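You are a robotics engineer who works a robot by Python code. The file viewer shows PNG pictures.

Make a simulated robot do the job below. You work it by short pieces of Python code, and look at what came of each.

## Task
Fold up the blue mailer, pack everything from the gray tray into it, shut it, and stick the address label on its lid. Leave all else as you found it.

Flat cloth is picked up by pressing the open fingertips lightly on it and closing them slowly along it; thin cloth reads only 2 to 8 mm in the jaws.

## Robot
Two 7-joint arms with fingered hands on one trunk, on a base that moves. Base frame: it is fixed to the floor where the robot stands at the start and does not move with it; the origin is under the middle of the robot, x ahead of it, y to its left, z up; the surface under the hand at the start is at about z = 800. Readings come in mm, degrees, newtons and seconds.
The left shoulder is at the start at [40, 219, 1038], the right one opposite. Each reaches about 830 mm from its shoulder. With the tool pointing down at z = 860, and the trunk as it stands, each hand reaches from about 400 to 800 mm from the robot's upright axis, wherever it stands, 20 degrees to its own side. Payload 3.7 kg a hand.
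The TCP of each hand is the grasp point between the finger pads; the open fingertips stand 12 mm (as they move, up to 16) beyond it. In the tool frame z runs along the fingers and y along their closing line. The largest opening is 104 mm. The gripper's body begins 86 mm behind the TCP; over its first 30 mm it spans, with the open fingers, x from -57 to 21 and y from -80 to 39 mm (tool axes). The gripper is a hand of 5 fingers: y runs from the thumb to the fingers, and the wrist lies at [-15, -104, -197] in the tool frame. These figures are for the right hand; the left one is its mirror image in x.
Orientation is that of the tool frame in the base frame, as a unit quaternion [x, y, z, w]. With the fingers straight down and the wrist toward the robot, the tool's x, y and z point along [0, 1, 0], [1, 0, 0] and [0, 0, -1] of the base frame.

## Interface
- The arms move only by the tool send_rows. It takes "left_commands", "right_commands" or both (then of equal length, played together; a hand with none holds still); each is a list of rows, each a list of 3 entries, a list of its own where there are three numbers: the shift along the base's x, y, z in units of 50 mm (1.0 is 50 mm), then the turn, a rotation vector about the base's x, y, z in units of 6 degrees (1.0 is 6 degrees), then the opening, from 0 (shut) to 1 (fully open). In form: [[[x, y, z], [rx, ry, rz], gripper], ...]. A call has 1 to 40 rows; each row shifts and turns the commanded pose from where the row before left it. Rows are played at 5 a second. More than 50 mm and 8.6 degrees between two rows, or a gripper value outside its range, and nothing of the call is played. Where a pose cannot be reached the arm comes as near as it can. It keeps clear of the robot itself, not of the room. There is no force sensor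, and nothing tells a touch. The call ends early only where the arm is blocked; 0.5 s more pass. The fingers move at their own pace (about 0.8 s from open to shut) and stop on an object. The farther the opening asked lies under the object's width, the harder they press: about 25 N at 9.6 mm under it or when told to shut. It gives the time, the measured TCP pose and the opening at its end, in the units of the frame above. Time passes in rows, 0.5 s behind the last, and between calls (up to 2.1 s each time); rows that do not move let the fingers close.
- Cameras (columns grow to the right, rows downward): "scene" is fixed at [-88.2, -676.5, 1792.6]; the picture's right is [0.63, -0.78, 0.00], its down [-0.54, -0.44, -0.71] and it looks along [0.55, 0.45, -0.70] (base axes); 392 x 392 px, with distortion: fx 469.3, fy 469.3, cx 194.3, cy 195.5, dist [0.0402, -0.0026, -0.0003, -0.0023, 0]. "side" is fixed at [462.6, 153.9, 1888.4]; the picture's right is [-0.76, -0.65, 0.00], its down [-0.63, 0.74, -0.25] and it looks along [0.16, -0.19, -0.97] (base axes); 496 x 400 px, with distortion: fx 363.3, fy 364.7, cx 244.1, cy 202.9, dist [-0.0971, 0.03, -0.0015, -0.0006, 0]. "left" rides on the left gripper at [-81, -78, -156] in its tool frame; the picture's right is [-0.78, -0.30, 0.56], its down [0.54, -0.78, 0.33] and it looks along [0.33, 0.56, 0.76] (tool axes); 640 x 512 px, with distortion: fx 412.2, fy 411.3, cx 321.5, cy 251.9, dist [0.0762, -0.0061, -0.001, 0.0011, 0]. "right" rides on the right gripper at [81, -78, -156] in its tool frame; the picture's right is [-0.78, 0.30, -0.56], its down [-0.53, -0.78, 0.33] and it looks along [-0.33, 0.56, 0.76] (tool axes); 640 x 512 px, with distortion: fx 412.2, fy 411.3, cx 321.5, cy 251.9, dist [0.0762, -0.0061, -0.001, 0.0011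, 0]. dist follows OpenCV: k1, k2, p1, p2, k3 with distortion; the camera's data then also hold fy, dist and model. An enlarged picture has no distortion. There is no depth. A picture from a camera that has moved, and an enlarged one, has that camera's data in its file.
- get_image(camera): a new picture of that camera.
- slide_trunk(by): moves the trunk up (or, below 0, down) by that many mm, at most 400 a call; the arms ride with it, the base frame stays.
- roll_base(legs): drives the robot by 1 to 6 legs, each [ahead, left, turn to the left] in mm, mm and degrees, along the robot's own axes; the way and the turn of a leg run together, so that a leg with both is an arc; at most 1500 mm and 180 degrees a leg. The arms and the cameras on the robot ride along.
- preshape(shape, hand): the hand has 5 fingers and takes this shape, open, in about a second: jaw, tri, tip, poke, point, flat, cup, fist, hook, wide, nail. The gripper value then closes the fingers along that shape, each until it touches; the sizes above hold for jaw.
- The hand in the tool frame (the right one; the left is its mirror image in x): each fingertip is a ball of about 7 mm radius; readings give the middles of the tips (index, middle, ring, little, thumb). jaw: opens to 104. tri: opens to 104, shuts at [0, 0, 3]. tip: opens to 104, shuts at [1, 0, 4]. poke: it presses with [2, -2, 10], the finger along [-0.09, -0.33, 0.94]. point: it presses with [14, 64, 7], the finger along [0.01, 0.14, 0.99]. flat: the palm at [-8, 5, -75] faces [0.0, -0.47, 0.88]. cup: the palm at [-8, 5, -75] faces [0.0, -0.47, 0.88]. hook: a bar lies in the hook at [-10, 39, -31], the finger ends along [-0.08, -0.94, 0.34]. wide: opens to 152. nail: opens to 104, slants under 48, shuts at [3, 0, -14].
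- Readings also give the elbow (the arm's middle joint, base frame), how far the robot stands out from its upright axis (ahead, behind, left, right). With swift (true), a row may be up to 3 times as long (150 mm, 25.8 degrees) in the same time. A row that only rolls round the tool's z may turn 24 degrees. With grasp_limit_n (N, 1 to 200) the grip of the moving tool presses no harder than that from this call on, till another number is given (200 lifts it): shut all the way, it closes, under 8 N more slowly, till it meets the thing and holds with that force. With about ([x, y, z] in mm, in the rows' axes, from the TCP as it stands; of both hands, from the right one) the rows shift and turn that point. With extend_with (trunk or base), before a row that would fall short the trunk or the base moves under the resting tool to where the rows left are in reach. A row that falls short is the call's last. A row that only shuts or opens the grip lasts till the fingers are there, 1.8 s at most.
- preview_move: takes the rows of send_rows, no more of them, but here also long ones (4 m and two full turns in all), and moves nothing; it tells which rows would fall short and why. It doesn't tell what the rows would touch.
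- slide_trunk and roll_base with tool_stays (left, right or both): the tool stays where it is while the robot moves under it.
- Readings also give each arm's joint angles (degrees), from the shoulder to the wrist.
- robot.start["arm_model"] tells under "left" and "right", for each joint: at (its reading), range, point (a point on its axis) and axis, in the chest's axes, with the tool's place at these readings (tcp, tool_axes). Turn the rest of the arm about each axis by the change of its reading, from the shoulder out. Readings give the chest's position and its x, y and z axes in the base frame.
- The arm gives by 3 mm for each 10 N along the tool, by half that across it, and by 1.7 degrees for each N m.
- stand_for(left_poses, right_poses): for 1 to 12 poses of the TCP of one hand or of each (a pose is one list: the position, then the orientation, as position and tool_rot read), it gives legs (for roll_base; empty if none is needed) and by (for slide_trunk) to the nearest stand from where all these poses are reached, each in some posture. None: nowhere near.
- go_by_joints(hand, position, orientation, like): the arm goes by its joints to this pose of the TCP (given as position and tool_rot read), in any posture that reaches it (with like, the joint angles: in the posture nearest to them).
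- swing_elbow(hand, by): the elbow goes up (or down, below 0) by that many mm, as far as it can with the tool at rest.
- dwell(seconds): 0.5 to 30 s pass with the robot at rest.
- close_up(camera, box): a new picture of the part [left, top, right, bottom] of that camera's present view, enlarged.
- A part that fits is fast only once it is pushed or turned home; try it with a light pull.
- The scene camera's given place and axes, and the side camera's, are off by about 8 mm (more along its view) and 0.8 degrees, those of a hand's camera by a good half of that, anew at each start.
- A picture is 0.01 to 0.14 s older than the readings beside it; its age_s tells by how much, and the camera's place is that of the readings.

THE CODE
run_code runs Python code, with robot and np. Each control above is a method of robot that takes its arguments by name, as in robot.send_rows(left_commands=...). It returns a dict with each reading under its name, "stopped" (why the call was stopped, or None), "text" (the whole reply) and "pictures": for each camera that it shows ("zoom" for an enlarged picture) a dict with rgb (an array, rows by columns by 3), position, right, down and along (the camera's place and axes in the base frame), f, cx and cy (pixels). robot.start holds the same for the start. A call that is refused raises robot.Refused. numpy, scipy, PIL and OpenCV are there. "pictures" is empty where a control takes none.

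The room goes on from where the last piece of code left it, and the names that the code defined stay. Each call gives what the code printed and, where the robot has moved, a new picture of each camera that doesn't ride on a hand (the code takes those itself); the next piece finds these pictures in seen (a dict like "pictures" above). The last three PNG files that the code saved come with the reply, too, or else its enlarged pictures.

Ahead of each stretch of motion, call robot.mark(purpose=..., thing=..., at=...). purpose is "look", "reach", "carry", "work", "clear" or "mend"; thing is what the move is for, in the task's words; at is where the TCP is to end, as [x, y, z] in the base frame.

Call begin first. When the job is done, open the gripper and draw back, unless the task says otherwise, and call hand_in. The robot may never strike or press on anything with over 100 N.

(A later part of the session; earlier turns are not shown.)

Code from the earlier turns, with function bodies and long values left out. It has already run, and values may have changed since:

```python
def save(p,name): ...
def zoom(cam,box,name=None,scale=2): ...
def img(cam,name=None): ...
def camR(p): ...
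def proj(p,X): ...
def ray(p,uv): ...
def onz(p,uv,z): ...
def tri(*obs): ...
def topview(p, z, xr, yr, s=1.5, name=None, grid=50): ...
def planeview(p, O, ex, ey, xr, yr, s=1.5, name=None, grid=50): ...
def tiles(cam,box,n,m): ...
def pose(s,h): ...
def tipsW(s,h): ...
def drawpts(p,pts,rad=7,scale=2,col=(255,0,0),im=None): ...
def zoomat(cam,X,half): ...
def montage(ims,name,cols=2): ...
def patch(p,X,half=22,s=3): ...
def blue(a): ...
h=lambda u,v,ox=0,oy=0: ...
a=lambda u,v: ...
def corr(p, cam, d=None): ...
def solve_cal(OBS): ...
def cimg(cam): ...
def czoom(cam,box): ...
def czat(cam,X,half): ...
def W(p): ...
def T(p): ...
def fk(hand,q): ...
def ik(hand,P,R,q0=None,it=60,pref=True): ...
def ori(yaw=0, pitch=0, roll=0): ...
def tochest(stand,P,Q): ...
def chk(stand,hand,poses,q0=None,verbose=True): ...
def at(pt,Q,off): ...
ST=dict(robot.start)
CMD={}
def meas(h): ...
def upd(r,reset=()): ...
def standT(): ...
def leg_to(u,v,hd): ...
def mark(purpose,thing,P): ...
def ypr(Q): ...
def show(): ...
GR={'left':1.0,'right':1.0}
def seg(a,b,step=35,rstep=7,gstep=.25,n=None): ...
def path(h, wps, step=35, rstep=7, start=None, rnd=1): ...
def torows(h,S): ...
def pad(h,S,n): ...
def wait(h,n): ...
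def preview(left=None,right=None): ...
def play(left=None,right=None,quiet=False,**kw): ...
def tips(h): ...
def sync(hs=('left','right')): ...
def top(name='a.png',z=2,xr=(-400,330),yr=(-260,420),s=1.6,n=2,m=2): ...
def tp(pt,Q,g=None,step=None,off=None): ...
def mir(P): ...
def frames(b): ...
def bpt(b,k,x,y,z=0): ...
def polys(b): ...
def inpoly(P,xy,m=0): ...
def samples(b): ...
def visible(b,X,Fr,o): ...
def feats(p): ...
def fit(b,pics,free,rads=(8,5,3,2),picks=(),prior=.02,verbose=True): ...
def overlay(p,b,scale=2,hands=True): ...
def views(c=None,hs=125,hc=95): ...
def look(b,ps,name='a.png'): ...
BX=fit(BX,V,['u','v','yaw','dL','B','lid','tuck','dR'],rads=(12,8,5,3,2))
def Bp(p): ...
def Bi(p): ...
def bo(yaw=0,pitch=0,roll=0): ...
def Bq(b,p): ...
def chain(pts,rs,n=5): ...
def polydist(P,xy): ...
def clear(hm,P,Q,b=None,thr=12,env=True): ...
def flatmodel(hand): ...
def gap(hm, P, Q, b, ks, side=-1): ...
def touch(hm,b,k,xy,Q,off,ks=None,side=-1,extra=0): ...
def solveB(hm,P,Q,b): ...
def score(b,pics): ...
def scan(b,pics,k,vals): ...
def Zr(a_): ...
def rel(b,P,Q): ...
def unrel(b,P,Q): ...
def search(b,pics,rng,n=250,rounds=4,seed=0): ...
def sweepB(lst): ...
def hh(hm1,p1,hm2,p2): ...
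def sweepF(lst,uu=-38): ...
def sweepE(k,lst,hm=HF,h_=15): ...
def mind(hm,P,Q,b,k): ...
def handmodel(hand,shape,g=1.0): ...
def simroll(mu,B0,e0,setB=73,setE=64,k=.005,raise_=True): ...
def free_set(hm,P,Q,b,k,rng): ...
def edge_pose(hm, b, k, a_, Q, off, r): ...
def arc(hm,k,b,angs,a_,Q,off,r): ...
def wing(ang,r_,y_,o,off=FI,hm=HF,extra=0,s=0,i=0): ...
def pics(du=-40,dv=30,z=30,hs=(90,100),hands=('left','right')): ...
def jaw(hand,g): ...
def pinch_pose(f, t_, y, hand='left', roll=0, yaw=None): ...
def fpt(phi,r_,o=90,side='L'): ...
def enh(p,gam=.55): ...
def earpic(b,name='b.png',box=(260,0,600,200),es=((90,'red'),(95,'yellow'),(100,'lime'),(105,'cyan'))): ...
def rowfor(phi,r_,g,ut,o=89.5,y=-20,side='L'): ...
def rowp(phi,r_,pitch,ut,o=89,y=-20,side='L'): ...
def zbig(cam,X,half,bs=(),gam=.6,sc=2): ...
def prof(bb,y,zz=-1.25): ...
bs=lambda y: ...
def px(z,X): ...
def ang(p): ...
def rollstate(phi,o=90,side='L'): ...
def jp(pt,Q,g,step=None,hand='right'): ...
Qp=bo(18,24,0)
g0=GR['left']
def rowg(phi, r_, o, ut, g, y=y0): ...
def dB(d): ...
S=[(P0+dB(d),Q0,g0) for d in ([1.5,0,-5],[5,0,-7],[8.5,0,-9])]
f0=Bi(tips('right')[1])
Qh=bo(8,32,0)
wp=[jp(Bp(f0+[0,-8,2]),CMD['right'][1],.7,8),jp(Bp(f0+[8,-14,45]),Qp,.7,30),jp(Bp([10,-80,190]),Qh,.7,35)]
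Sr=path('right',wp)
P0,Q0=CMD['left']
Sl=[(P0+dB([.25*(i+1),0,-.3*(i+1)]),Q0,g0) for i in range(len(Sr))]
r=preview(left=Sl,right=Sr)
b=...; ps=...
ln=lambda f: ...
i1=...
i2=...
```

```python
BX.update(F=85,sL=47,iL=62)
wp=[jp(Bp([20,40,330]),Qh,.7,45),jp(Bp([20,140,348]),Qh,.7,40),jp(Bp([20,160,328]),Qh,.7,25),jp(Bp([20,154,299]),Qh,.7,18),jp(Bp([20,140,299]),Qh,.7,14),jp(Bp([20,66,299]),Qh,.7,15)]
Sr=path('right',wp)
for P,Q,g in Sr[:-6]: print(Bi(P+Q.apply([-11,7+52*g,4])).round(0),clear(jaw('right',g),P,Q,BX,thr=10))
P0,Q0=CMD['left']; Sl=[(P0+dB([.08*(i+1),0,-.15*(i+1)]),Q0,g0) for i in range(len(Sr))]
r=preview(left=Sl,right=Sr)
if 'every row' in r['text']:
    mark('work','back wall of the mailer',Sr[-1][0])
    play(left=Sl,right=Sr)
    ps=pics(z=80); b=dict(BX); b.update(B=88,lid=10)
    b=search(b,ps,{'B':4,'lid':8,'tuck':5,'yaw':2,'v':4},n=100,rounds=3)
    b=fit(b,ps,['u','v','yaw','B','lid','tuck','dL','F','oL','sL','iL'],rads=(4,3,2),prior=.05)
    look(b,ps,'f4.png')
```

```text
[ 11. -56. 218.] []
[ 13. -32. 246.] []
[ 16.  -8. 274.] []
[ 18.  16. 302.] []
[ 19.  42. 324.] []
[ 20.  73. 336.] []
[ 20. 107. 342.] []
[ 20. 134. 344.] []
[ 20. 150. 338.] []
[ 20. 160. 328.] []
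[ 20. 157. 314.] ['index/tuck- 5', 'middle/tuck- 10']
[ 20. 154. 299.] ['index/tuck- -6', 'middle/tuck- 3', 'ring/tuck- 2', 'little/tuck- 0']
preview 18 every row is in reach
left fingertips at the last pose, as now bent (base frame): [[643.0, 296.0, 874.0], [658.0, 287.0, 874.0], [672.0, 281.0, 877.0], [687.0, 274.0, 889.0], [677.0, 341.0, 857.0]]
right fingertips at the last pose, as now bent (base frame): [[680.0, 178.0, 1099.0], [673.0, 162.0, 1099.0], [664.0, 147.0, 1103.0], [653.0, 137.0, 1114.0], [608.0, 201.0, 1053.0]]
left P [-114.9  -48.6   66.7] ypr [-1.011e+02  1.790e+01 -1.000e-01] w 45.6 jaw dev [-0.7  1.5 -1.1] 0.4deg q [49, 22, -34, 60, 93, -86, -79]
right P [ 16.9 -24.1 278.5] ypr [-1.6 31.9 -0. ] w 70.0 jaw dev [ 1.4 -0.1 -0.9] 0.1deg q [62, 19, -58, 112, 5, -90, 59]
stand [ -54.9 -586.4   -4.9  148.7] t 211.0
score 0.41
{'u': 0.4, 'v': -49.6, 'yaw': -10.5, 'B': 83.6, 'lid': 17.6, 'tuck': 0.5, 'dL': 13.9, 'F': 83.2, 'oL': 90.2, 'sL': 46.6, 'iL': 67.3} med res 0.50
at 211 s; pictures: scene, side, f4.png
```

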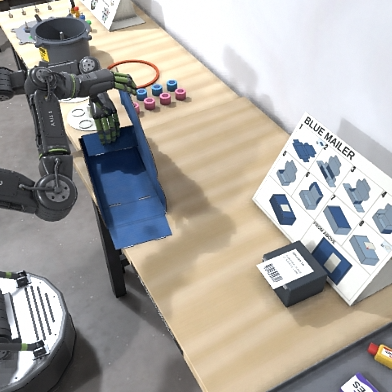

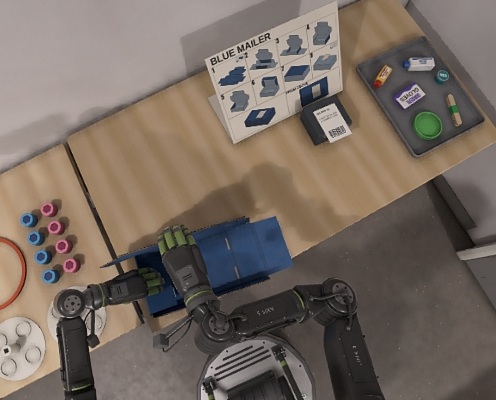

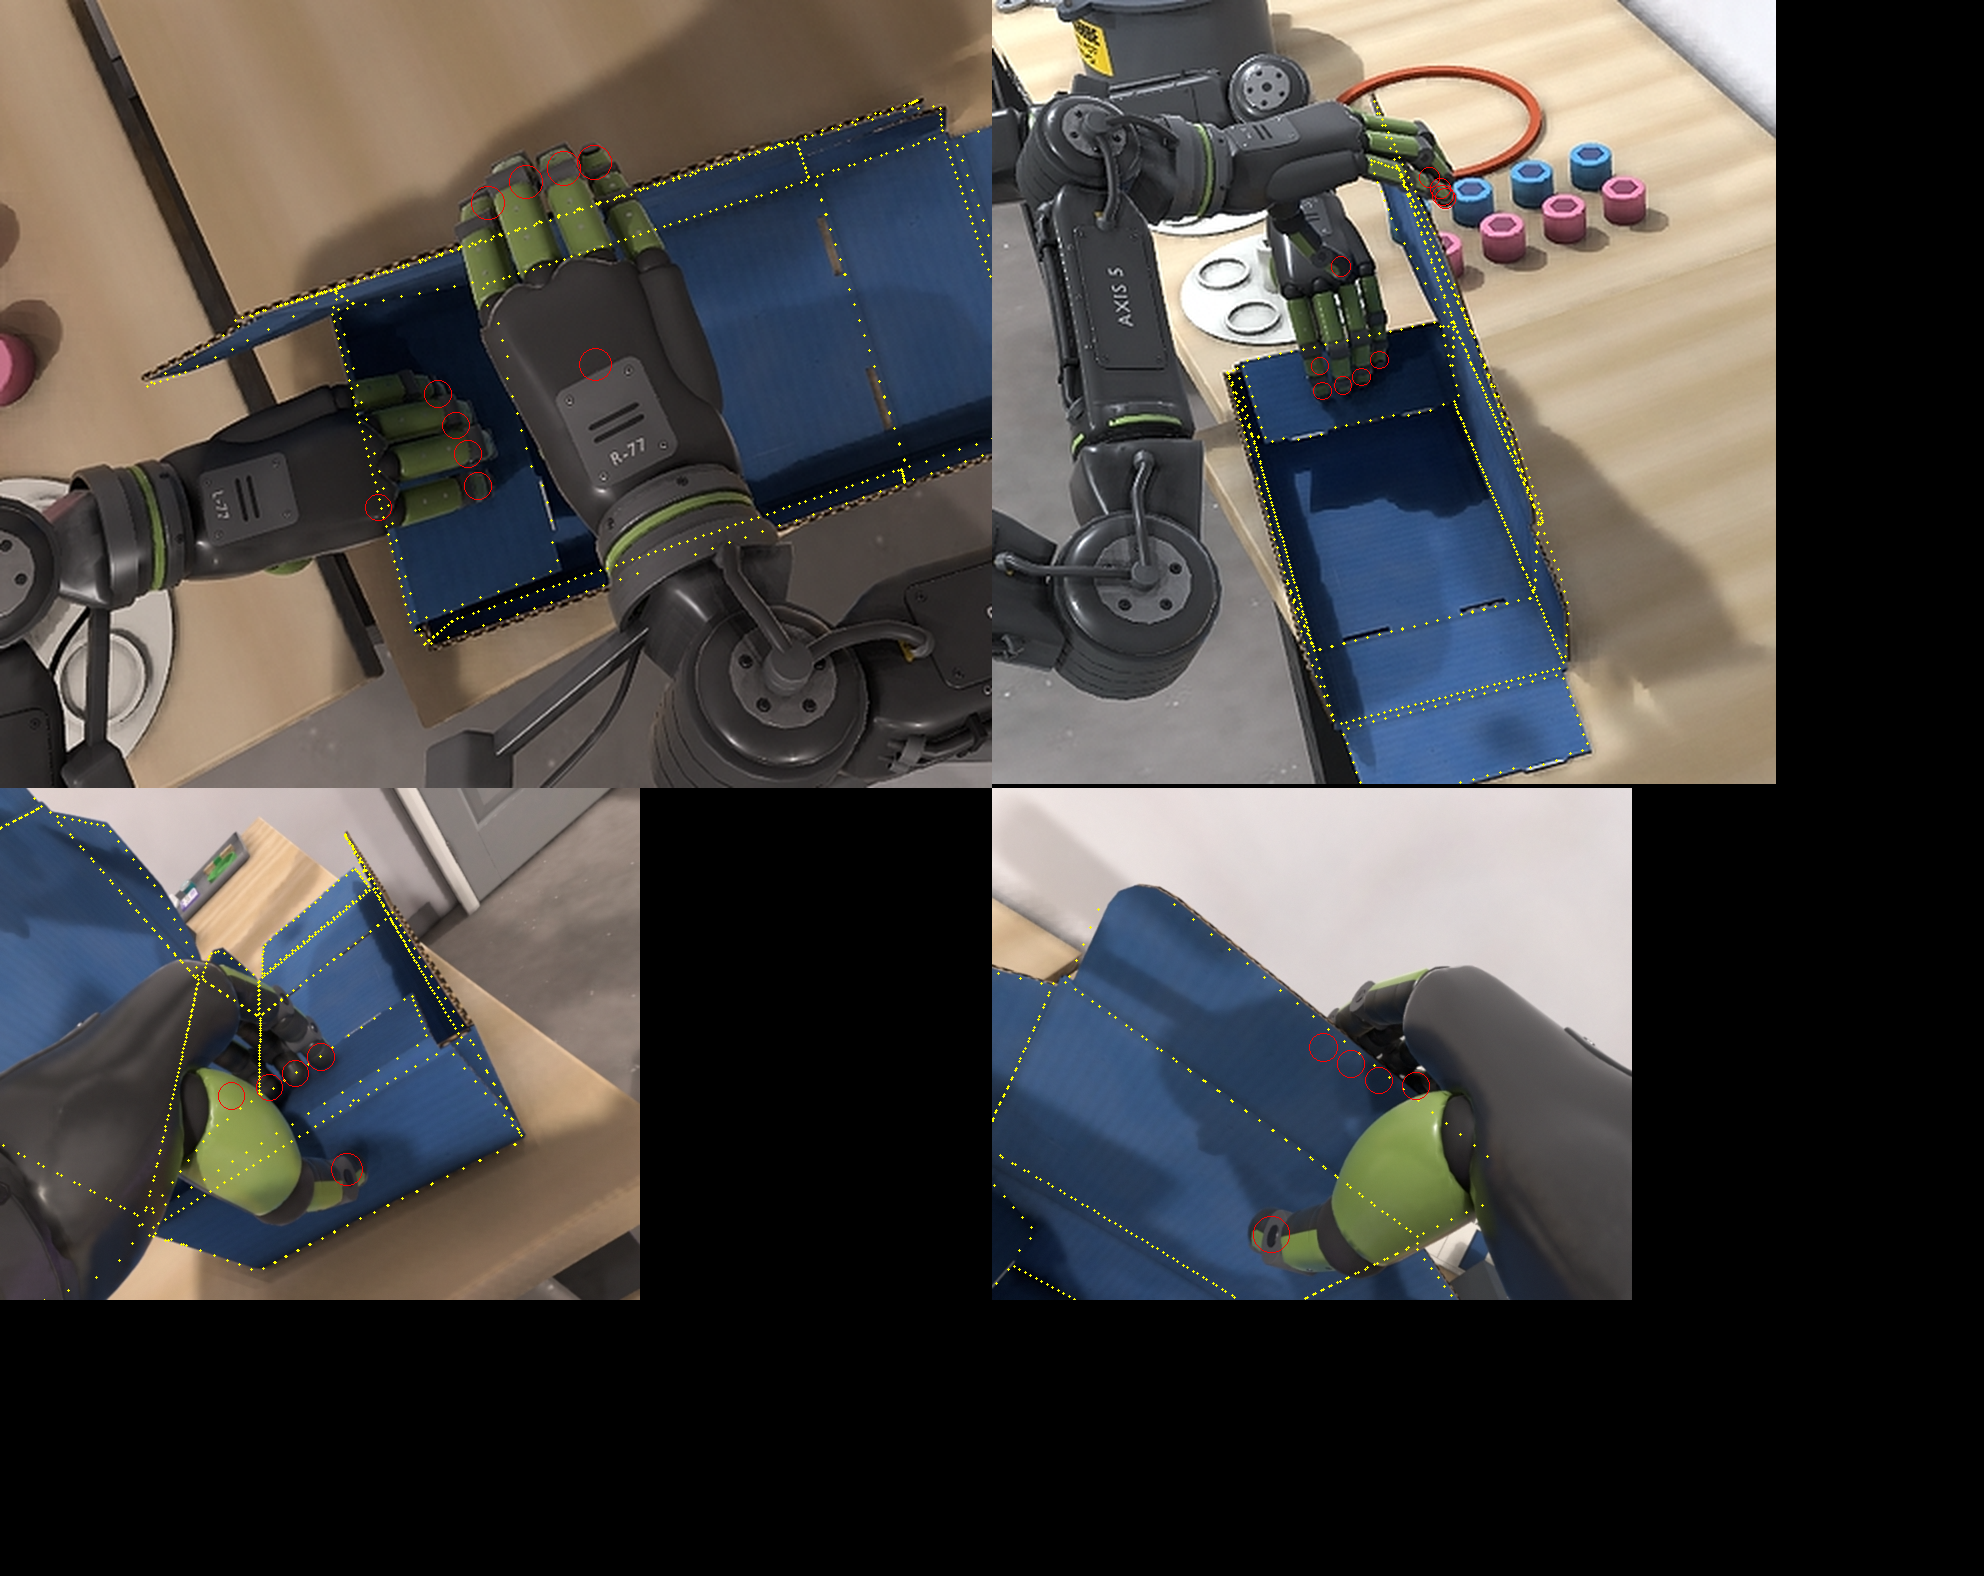

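```python
BX.update({k:b[k] for k in ('u','v','yaw','B','lid','dL','F','oL','sL','iL')})
tl=[Bi(t) for t in tips('left')]; print([t.round(1) for t in tl]); y0=tl[4][1]
R,t=frames(BX)['iL']; print(((tips('left')[1]-t)@R).round(1))
def rollstate(phi,o=90,side='L'):
    s=float(np.interp(phi,[0,114,180],[0,47,90])); return {**BX,'o'+side:o,'s'+side:s,'i'+side:phi-s}
S=[rowp(123,44.5,15,-140,90,y0),rowp(135,44,12,-140,90,y0)]
print(clear(jaw('left',S[-1][2]),*S[-1][:2],{**rollstate(135),'B':87,'lid':22},thr=15))
Sr=path('right',[(CMD['right'][0]+dB([0,-24,-3]),None,None,12)])
mark('work','left inner wall of the mailer',S[-1][0])
r=play(left=wait('left',1)+S,right=Sr); print(r['text'][-200:]); print(ST['left_fingertips'])
ps=pics(z=80); b=rollstate(133); b.update(B=86,lid=21)
b=search(b,ps,{'B':3,'lid':5,'iL':8,'yaw':1.5,'v':3},n=100,rounds=3)
b=fit(b,ps,['u','v','yaw','B','lid','tuck','dL','F','oL','sL','iL'],rads=(4,3,2),prior=.05)
look(b,ps,'f5.png'); print([Bi(t).round(1) for t in tips('left')])
```

```text
[array([-83.2, -26.6,  72.1]), array([-83.9,  -9.5,  72.8]), array([-85.3,   6.4,  75.9]), array([-87.7,  23.2,  87.6]), array([-139.6,  -19.6,   55.2])]
[-261.1   -9.5   -7.2]
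123 [-85.2  66.4] thumb z 53 0.398
135 [-89.6  57.8] thumb z 48 0.349
['thumb/eFL- 2', 'thumb/oL- -2', 'thumb/sL- 5', 'index/iL- -0', 'middle/iL- -0', 'ring/iL- 3', 'little/iL- 11', 'thumb/iL+ 11', 'palm/dL+ 9', 'wrist/dL+ 6']
left P [-116.9  -47.4   57. ] ypr [-1.008e+02  1.260e+01 -1.000e-01] w 39.4 jaw dev [-0.6  0.5  0.6] 0.5deg q [50, 22, -37, 61, 89, -86, -77]
right P [ 12.1 -46.4 277.5] ypr [-1.4 32.   0. ] w 71.7 jaw dev [1.  1.1 1.1] 0.2deg q [62, 19, -59, 117, 5, -94, 61]
stand [ -54.9 -586.4   -4.8  147.8] t 212.0
ading: [142.1, 457.7, -26.0]
stands out: [612.0, 326.0, 401.0, 376.0]
chest position: [143.5, 457.9, 1185.8]
chest axes: [[0.8992, -0.4375, -0.0026], [0.4375, 0.8992, -0.0004], [0.0025, -0.0008, 1.0]]
[[-5.8, 27.6, 3.8], [11.2, 28.2, 3.6], [27.0, 25.7, -0.5], [42.1, 25.2, -12.2], [0.2, -22.5, 2.2]]
score 0.44
{'u': 1.7, 'v': -56.2, 'yaw': -12.6, 'B': 88.7, 'lid': 15.7, 'tuck': -4.2, 'dL': 7.5, 'F': 83.7, 'oL': 90.6, 'sL': 59.2, 'iL': 75.1} med res 0.46
[array([-87.9, -25.2,  59.3]), array([-87.3,  -8.2,  59.6]), array([-90.6,   7.7,  63. ]), array([-93.6,  22.8,  74.3]), array([-137.2,  -18.9,   50. ])]
at 212 s; pictures: scene, side, f5.png
```

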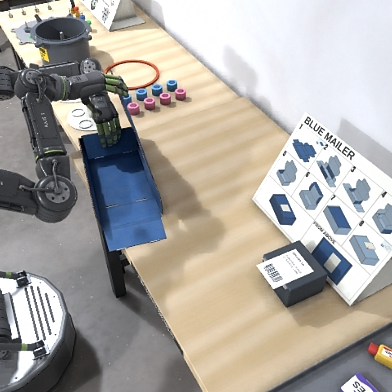

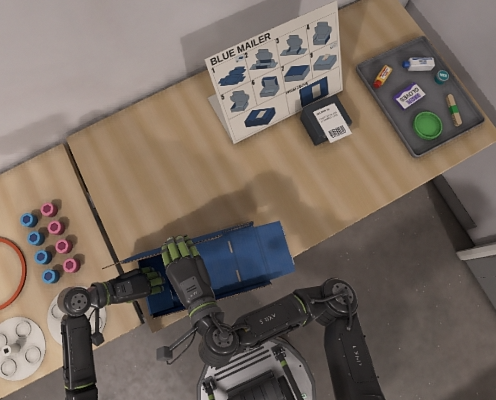

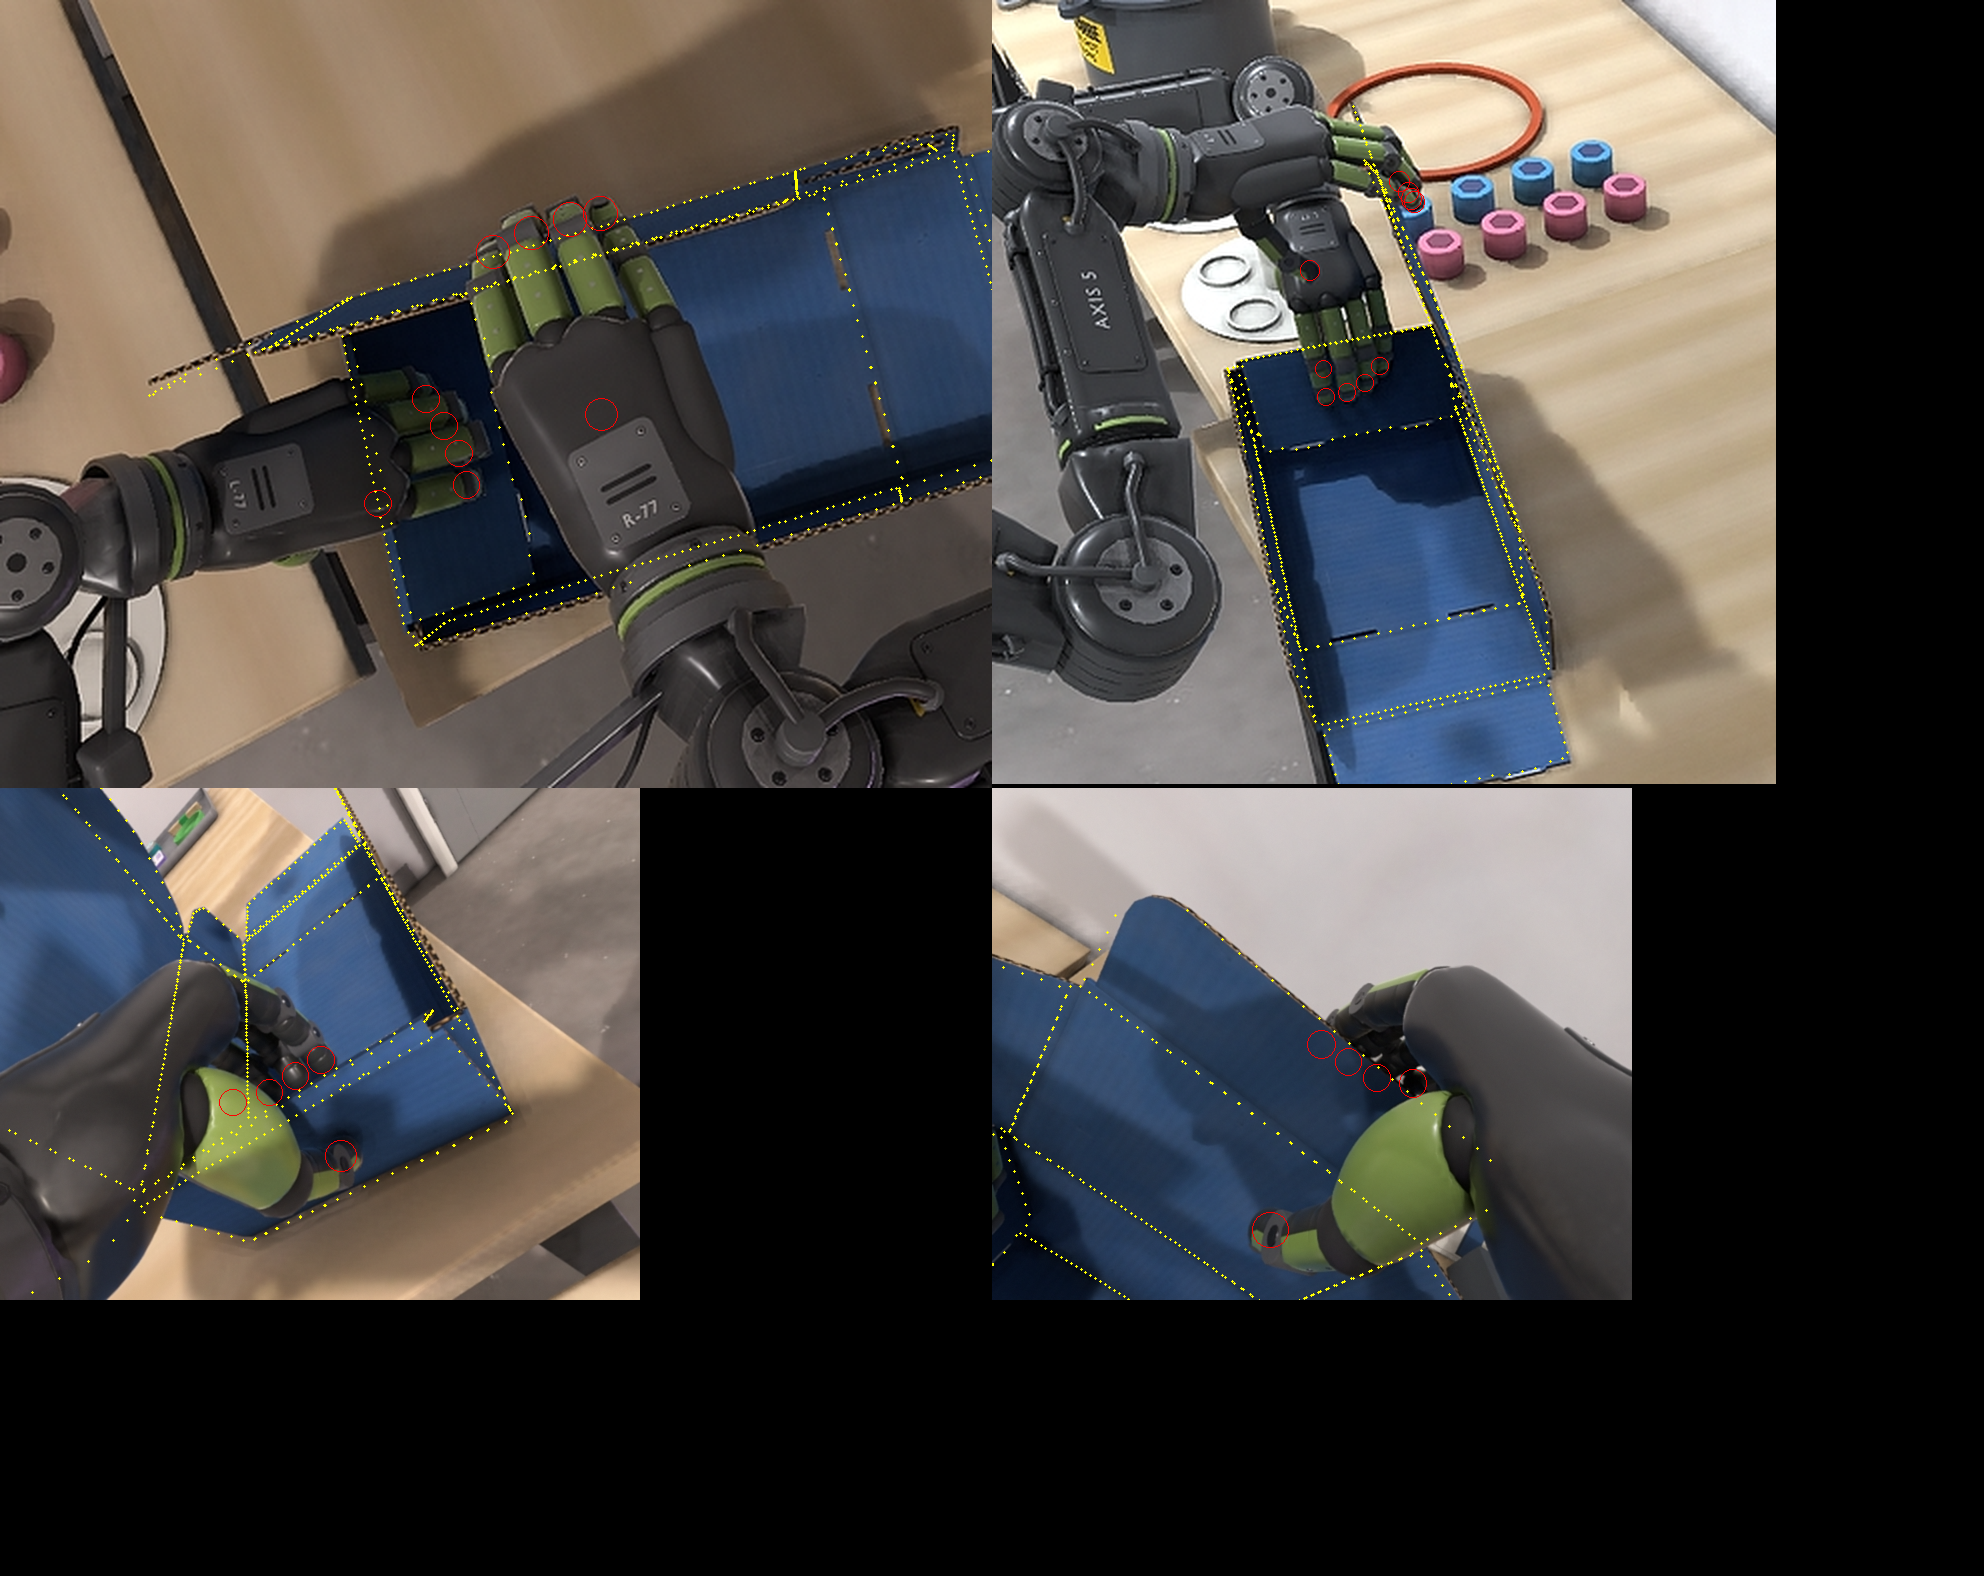

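```python
BX.update({k:b[k] for k in ('u','v','yaw','B','lid','dL','F','oL','sL','iL')})
tl=[Bi(t) for t in tips('left')]; print([t.round(1) for t in tl]); y0=tl[4][1]
def rollstate(phi,o=90,side='L'):
    s=float(np.interp(phi,[0,135,180],[0,60,90])); return {**BX,'o'+side:o,'s'+side:s,'i'+side:phi-s}
S=[rowp(145,43,9.5,-139.5,90,y0),rowp(155,44,6.5,-139.5,90,y0)]
print([(s_[0]-CMD['left'][0]).round(1) for s_ in S])
r=play(left=S); print(ST['left_fingertips'])
ps=pics(z=80); b=rollstate(152)
b=search(b,ps,{'B':2,'lid':3,'iL':12,'yaw':1.5,'v':3},n=100,rounds=3)
b=fit(b,ps,['u','v','yaw','rx','z','B','lid','tuck','dL','F','oL','sL','iL'],rads=(4,3,2),prior=.05)
look(b,ps,'f6.png'); print([Bi(t).round(1) for t in tips('left')])
```

```text
[array([-89.7, -22.3,  59.3]), array([-89.7,  -5.3,  59.6]), array([-93.5,  10.4,  63. ]), array([-97. ,  25.4,  74.3]), array([-139.1,  -17.9,   50. ])]
145 [-94.8  52. ] thumb z 46 0.29
155 [-99.9  45.4] thumb z 42 0.238
[array([-0.4, -0.1, -4.3]), array([-2.7,  0.4, -9.4])]
left P [-119.3  -46.8   51.3] ypr [-102.7    7.6   -0.2] w 35.5 jaw dev [-0.3  0.6  4.4] 0.5deg q [52, 21, -41, 60, 87, -86, -76]
right P [ 12.4 -48.2 276.2] ypr [-1.5 32.   0.1] w 70.9 jaw dev [ 1.2 -0.6 -0.2] 0.1deg q [62, 19, -59, 117, 5, -94, 61]
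stand [ -54.8 -586.3   -4.9  149.6] t 213.0
[[-5.9, 25.2, 3.6], [11.0, 25.8, 3.4], [27.3, 22.5, 0.6], [42.5, 23.0, -11.7], [0.0, -18.8, 2.4]]
score 0.44
{'u': 2.0, 'v': -55.7, 'yaw': -12.6, 'rx': -0.1, 'z': -0.5, 'B': 89.1, 'lid': 15.3, 'tuck': -4.4, 'dL': 5.5, 'F': 83.8, 'oL': 90.8, 'sL': 57.3, 'iL': 85.9} med res 0.39
[array([-94.6, -23.3,  51.1]), array([-94. ,  -6.4,  51.3]), array([-97.6,  10. ,  53.6]), array([-98.7,  25.2,  65.8]), array([-138.4,  -17.3,   46.4])]
at 213 s; pictures: scene, side, f6.png
```

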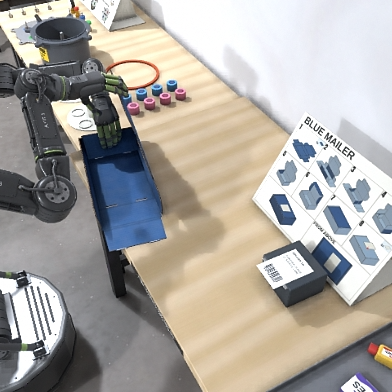

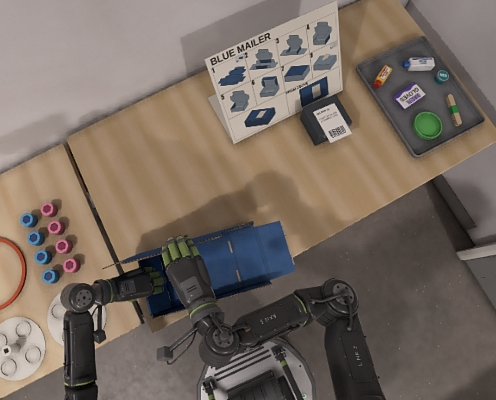

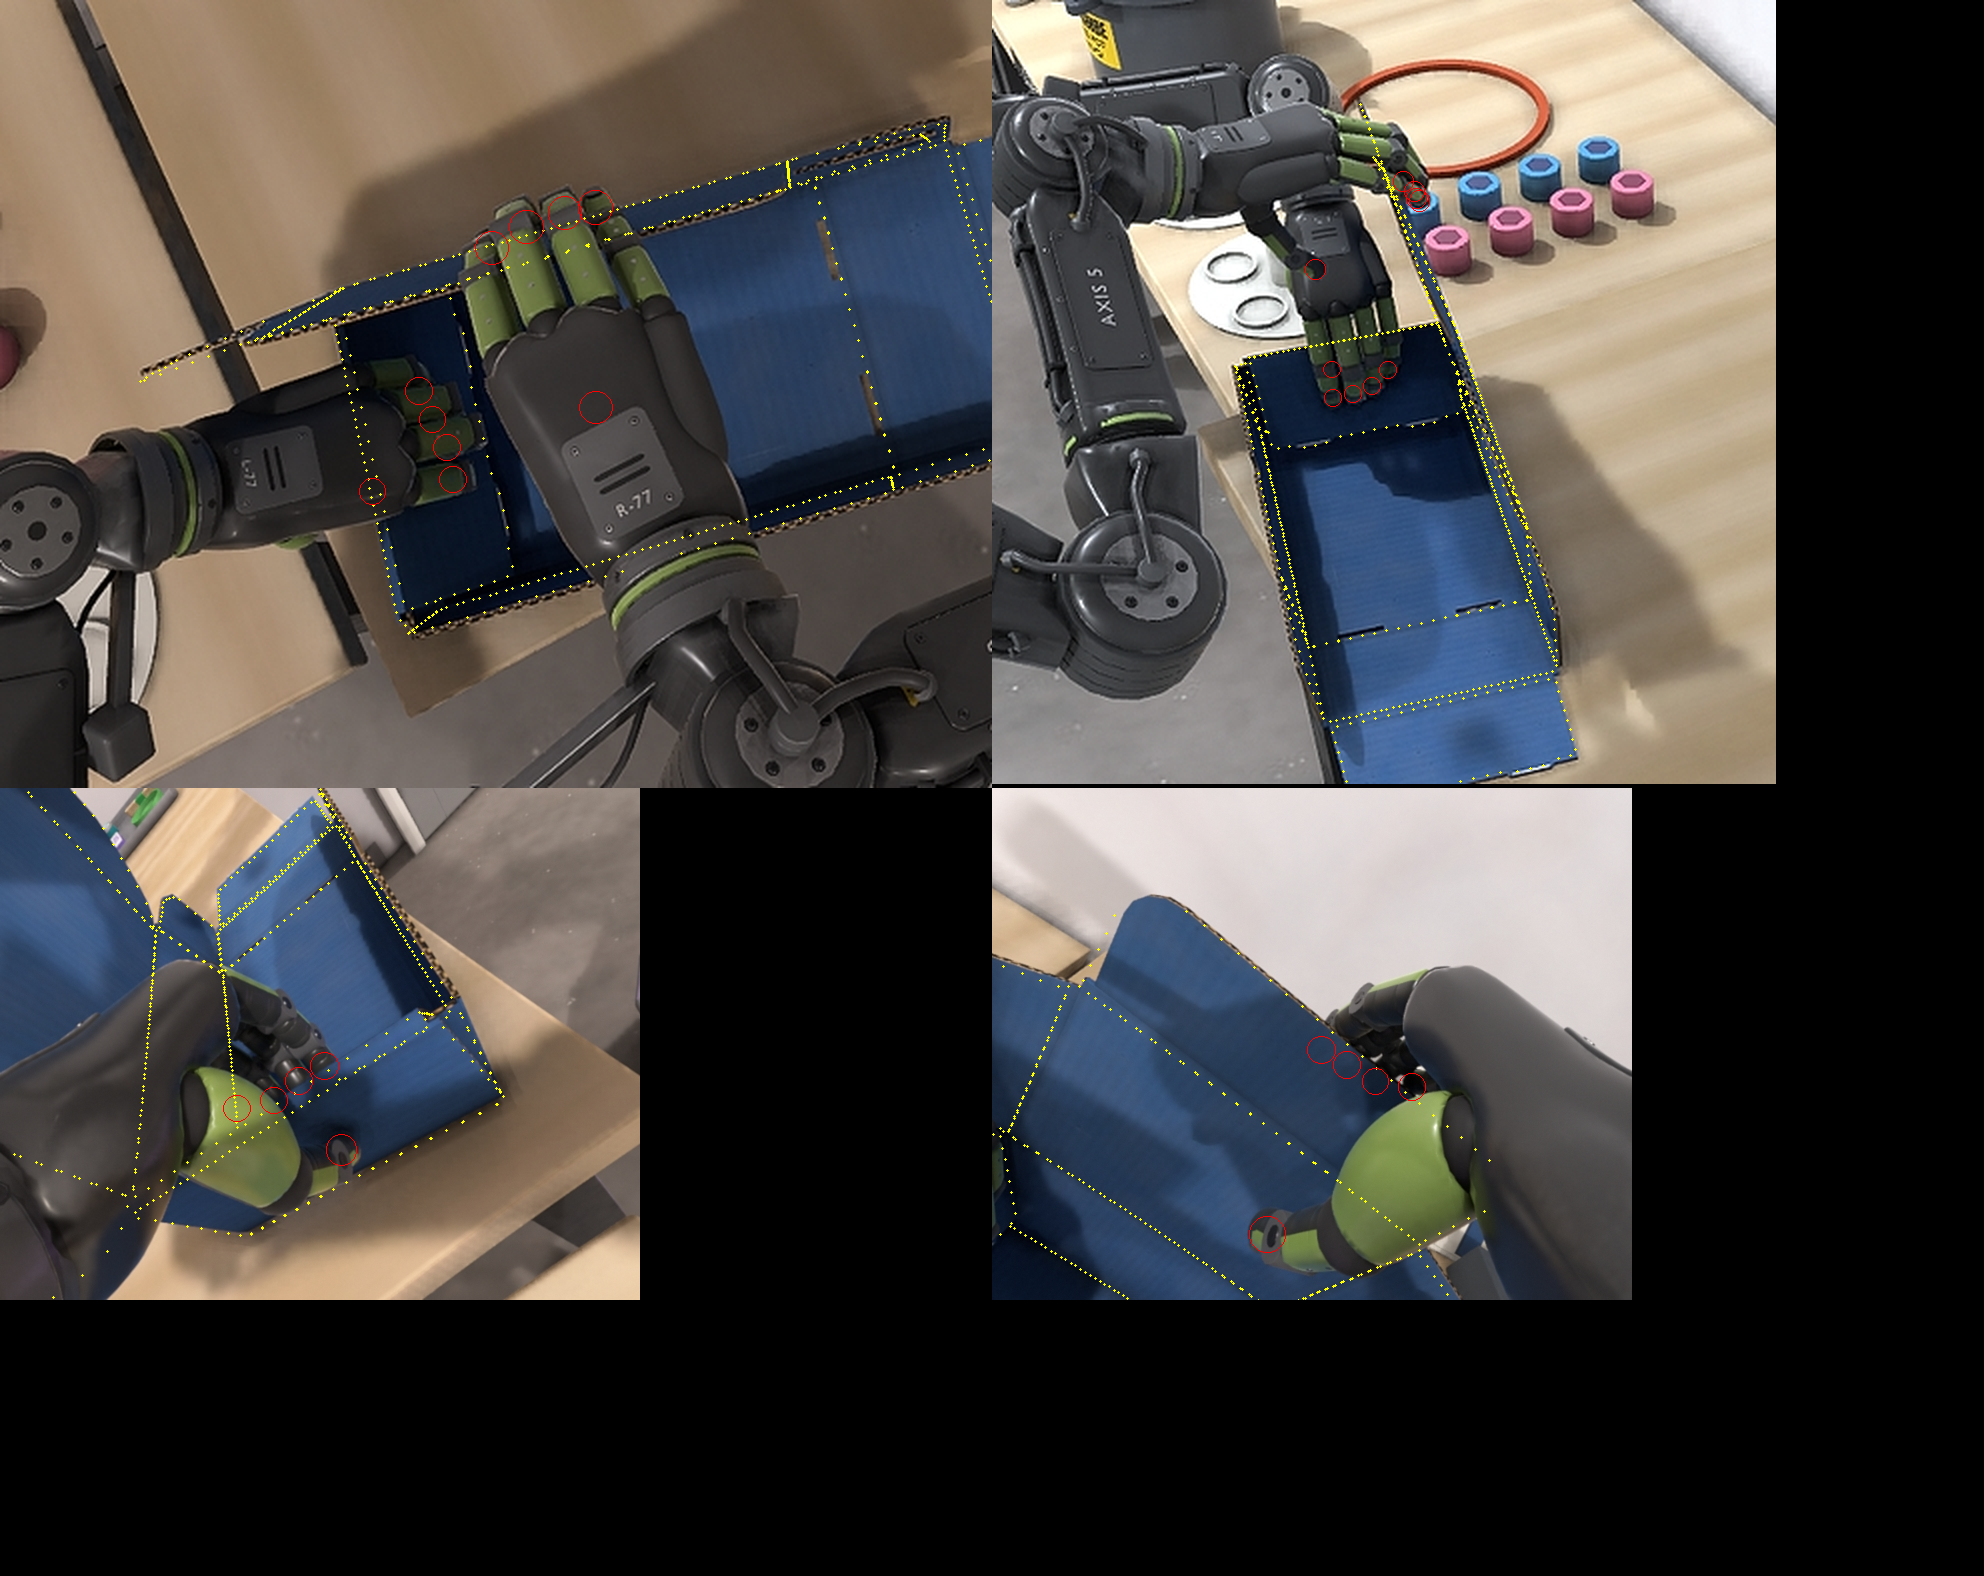

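```python
BX.update({k:b[k] for k in ('u','v','yaw','B','lid','dL','F','oL','sL','iL')})
f0=Bi(tips('right')[1]); print(f0.round(0))
Q0r=CMD['right'][1]; Qp=bo(12,24,0)
wp=[jp(Bp(f0+[0,66,3]),Q0r,.7,14),jp(Bp(f0+[0,82,26]),Q0r,.7,24),jp(Bp(f0+[0,55,55]),Q0r,.7,35),jp(Bp([f0[0]-15,-20,325]),Q0r,.7,45),jp(Bp([-35,-112,150]),bo(12,27,0),.7,48),jp(Bp([-55,-116,92]),Qp,.7,35),jp(Bp([-58,-112,66]),Qp,.7,20)]
Sr=wait('right',1)+path('right',wp)
PL=meas('left'); HL=jaw('left',.34)
for P,Q,g in Sr[5:]: print(Bi(P+Q.apply([-11,7+52*g,4])).round(0),clear(jaw('right',g),P,Q,{**BX,'lid':4,'tuck':0},thr=10),hh(HL,PL,jaw('right',g),(P,Q)))
P0,Q0=CMD['left']; Sl=[(P0+dB([2.2,0,-1]),Q0,GR['left'])]
r=preview(left=Sl,right=Sr)
if 'every row' in r['text']:
    mark('reach','front wall of the mailer',Sr[-1][0])
    play(left=Sl,right=Sr)
    ps=pics(z=60); b=dict(BX); b.update(B=87,lid=4,tuck=0,dL=10)
    b=search(b,ps,{'B':3,'lid':5,'yaw':1.5,'v':3},n=100,rounds=3)
    b=fit(b,ps,['u','v','yaw','B','lid','tuck','dL','F','oL','sL','iL'],rads=(4,3,2),prior=.05)
    look(b,ps,'f7.png'); print([Bi(t).round(1) for t in tips('left')])
```

```text
[ 12.  51. 296.]
[ 12. 117. 299.] [] palm-thumb 153
[ 12. 125. 311.] [] palm-thumb 162
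[ 12. 127. 323.] [] palm-thumb 172
[ 12. 119. 337.] [] palm-thumb 181
[ 10.  99. 346.] [] palm-thumb 186
[  7.  64. 343.] [] middle-thumb 180
[  2.  22. 334.] [] palm-thumb 173
[ -4. -14. 319.] [] palm-thumb 166
[-10. -38. 290.] [] palm-thumb 155
[-16. -57. 255.] [] palm-index 127
[-22. -75. 220.] [] palm-index 103
[-29. -94. 185.] [] index-index 87
[ -36. -108.  152.] [] index-index 81
[ -45. -114.  121.] [] index-index 78
[ -53. -115.   96.] [] index-index 76
[ -57. -114.   79.] ['ring/F- 9'] index-index 76
[ -58. -112.   66.] ['ring/F- 7'] index-middle 74
preview 22 every row is in reach
left fingertips at the last pose, as now bent (base frame): [[648.0, 303.0, 846.0], [661.0, 292.0, 846.0], [677.0, 286.0, 849.0], [691.0, 278.0, 860.0], [677.0, 336.0, 841.0]]
right fingertips at the last pose, as now bent (base frame): [[562.0, 338.0, 866.0], [556.0, 322.0, 866.0], [548.0, 307.0, 870.0], [539.0, 295.0, 882.0], [485.0, 362.0, 832.0]]
left P [-117.9  -46.7   49.6] ypr [-102.7    7.4   -0. ] w 30.0 jaw dev [-1.1  1.3  3.7] 0.3deg q [52, 21, -41, 60, 87, -86, -76]
right P [ -88.8 -192.9   51.6] ypr [-0.8 23.8 -0.2] w 71.5 jaw dev [ 1.7  0.6 -0.4] 0.3deg q [42, 9, -91, 113, -19, -100, 84]
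stand [ -54.9 -586.4   -4.8  150.3] t 217.8
score 0.47
{'u': 3.2, 'v': -56.2, 'yaw': -12.3, 'B': 83.6, 'lid': 15.2, 'tuck': 2.3, 'dL': 195.1, 'F': 83.6, 'oL': 90.6, 'sL': 54.1, 'iL': 92.8} med res 0.45
[array([-95.8, -23.7,  48. ]), array([-96.2,  -5.6,  50.3]), array([-98.6,  10.5,  52.4]), array([-98.9,  26. ,  64.3]), array([-136.4,  -17.3,   45. ])]
at 218 s; pictures: scene, side, f7.png
```

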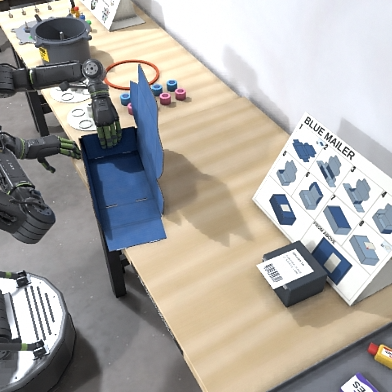

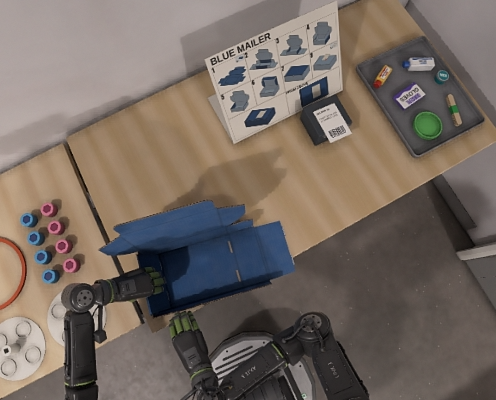

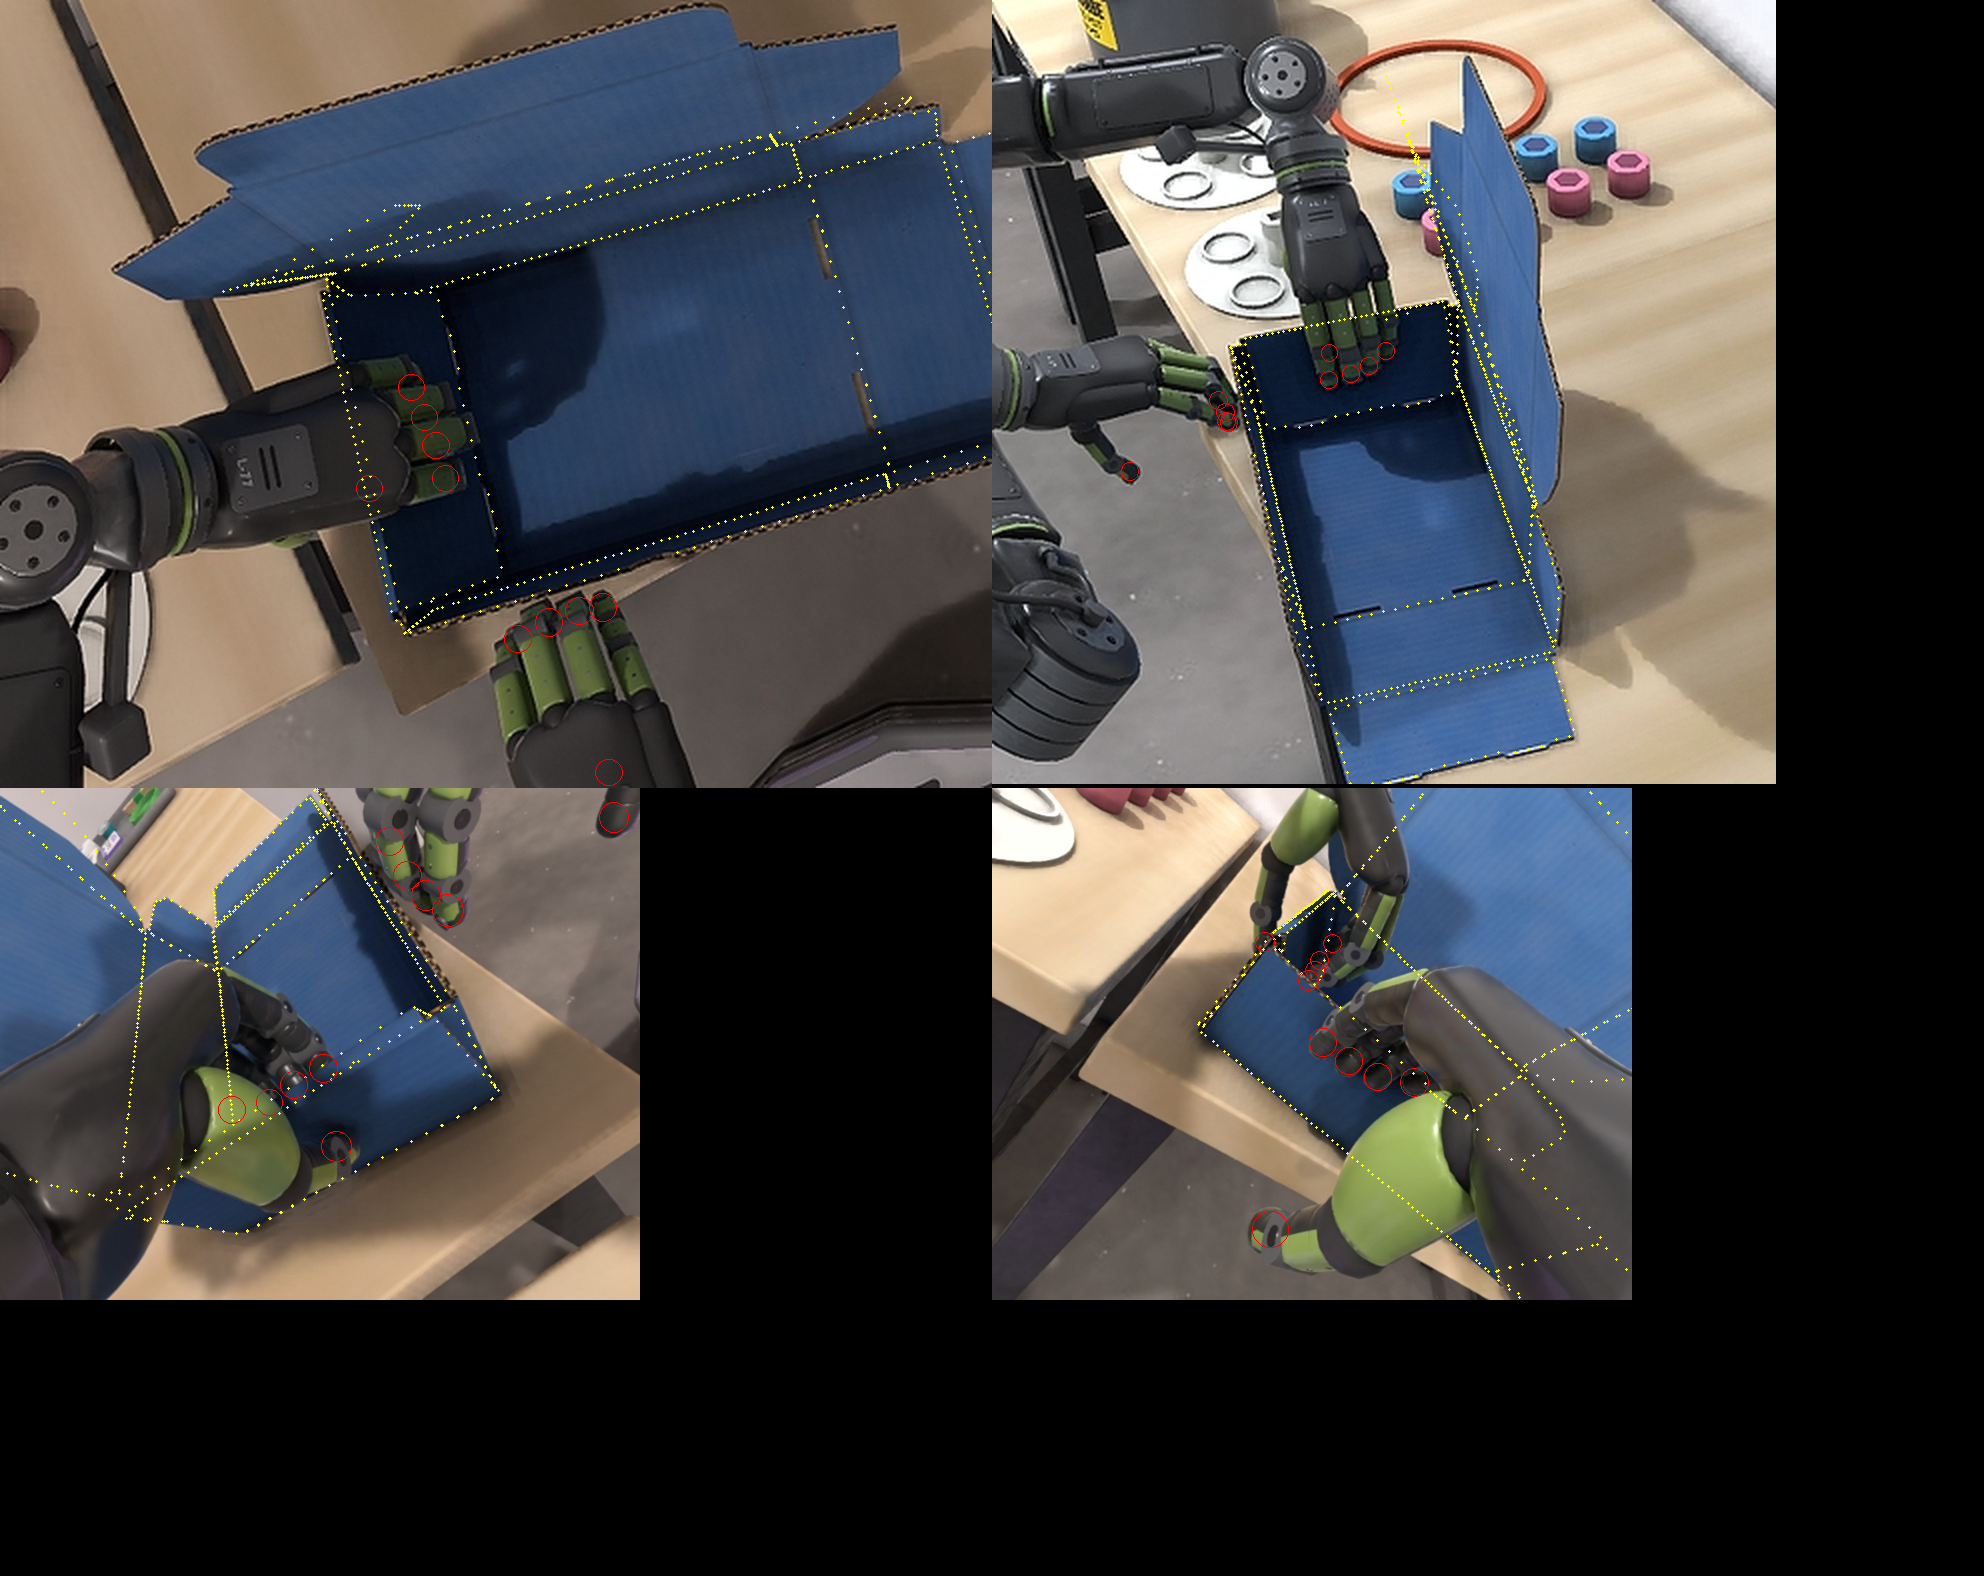

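```python
b.update(B=84,lid=1,tuck=0,dL=10)
b=search(b,ps,{'B':3,'lid':4},n=100,rounds=3)
b=fit(b,ps,['u','v','yaw','B','lid','tuck','dL','F','oL','sL','iL'],rads=(4,3,2),prior=.05)
look(b,ps,'f8.png')
i1,_=zbig('left',Bp([-125,-84,78]),55); i2,_=zbig('side',Bp([-128,90,78]),18); i3,_=zbig('right',Bp([-120,-60,72]),70);i4,_=zbig('scene',Bp([-120,85,72]),20)
montage([i1,i2,i3,i4],'g2.png',2)
```

```text
score 0.47
{'u': 4.2, 'v': -56.3, 'yaw': -12.5, 'B': 83.4, 'lid': 1.3, 'tuck': 0.6, 'dL': 9.1, 'F': 83.6, 'oL': 89.9, 'sL': 54.6, 'iL': 93.0} med res 0.41
at 218 s; pictures: f8.png
```

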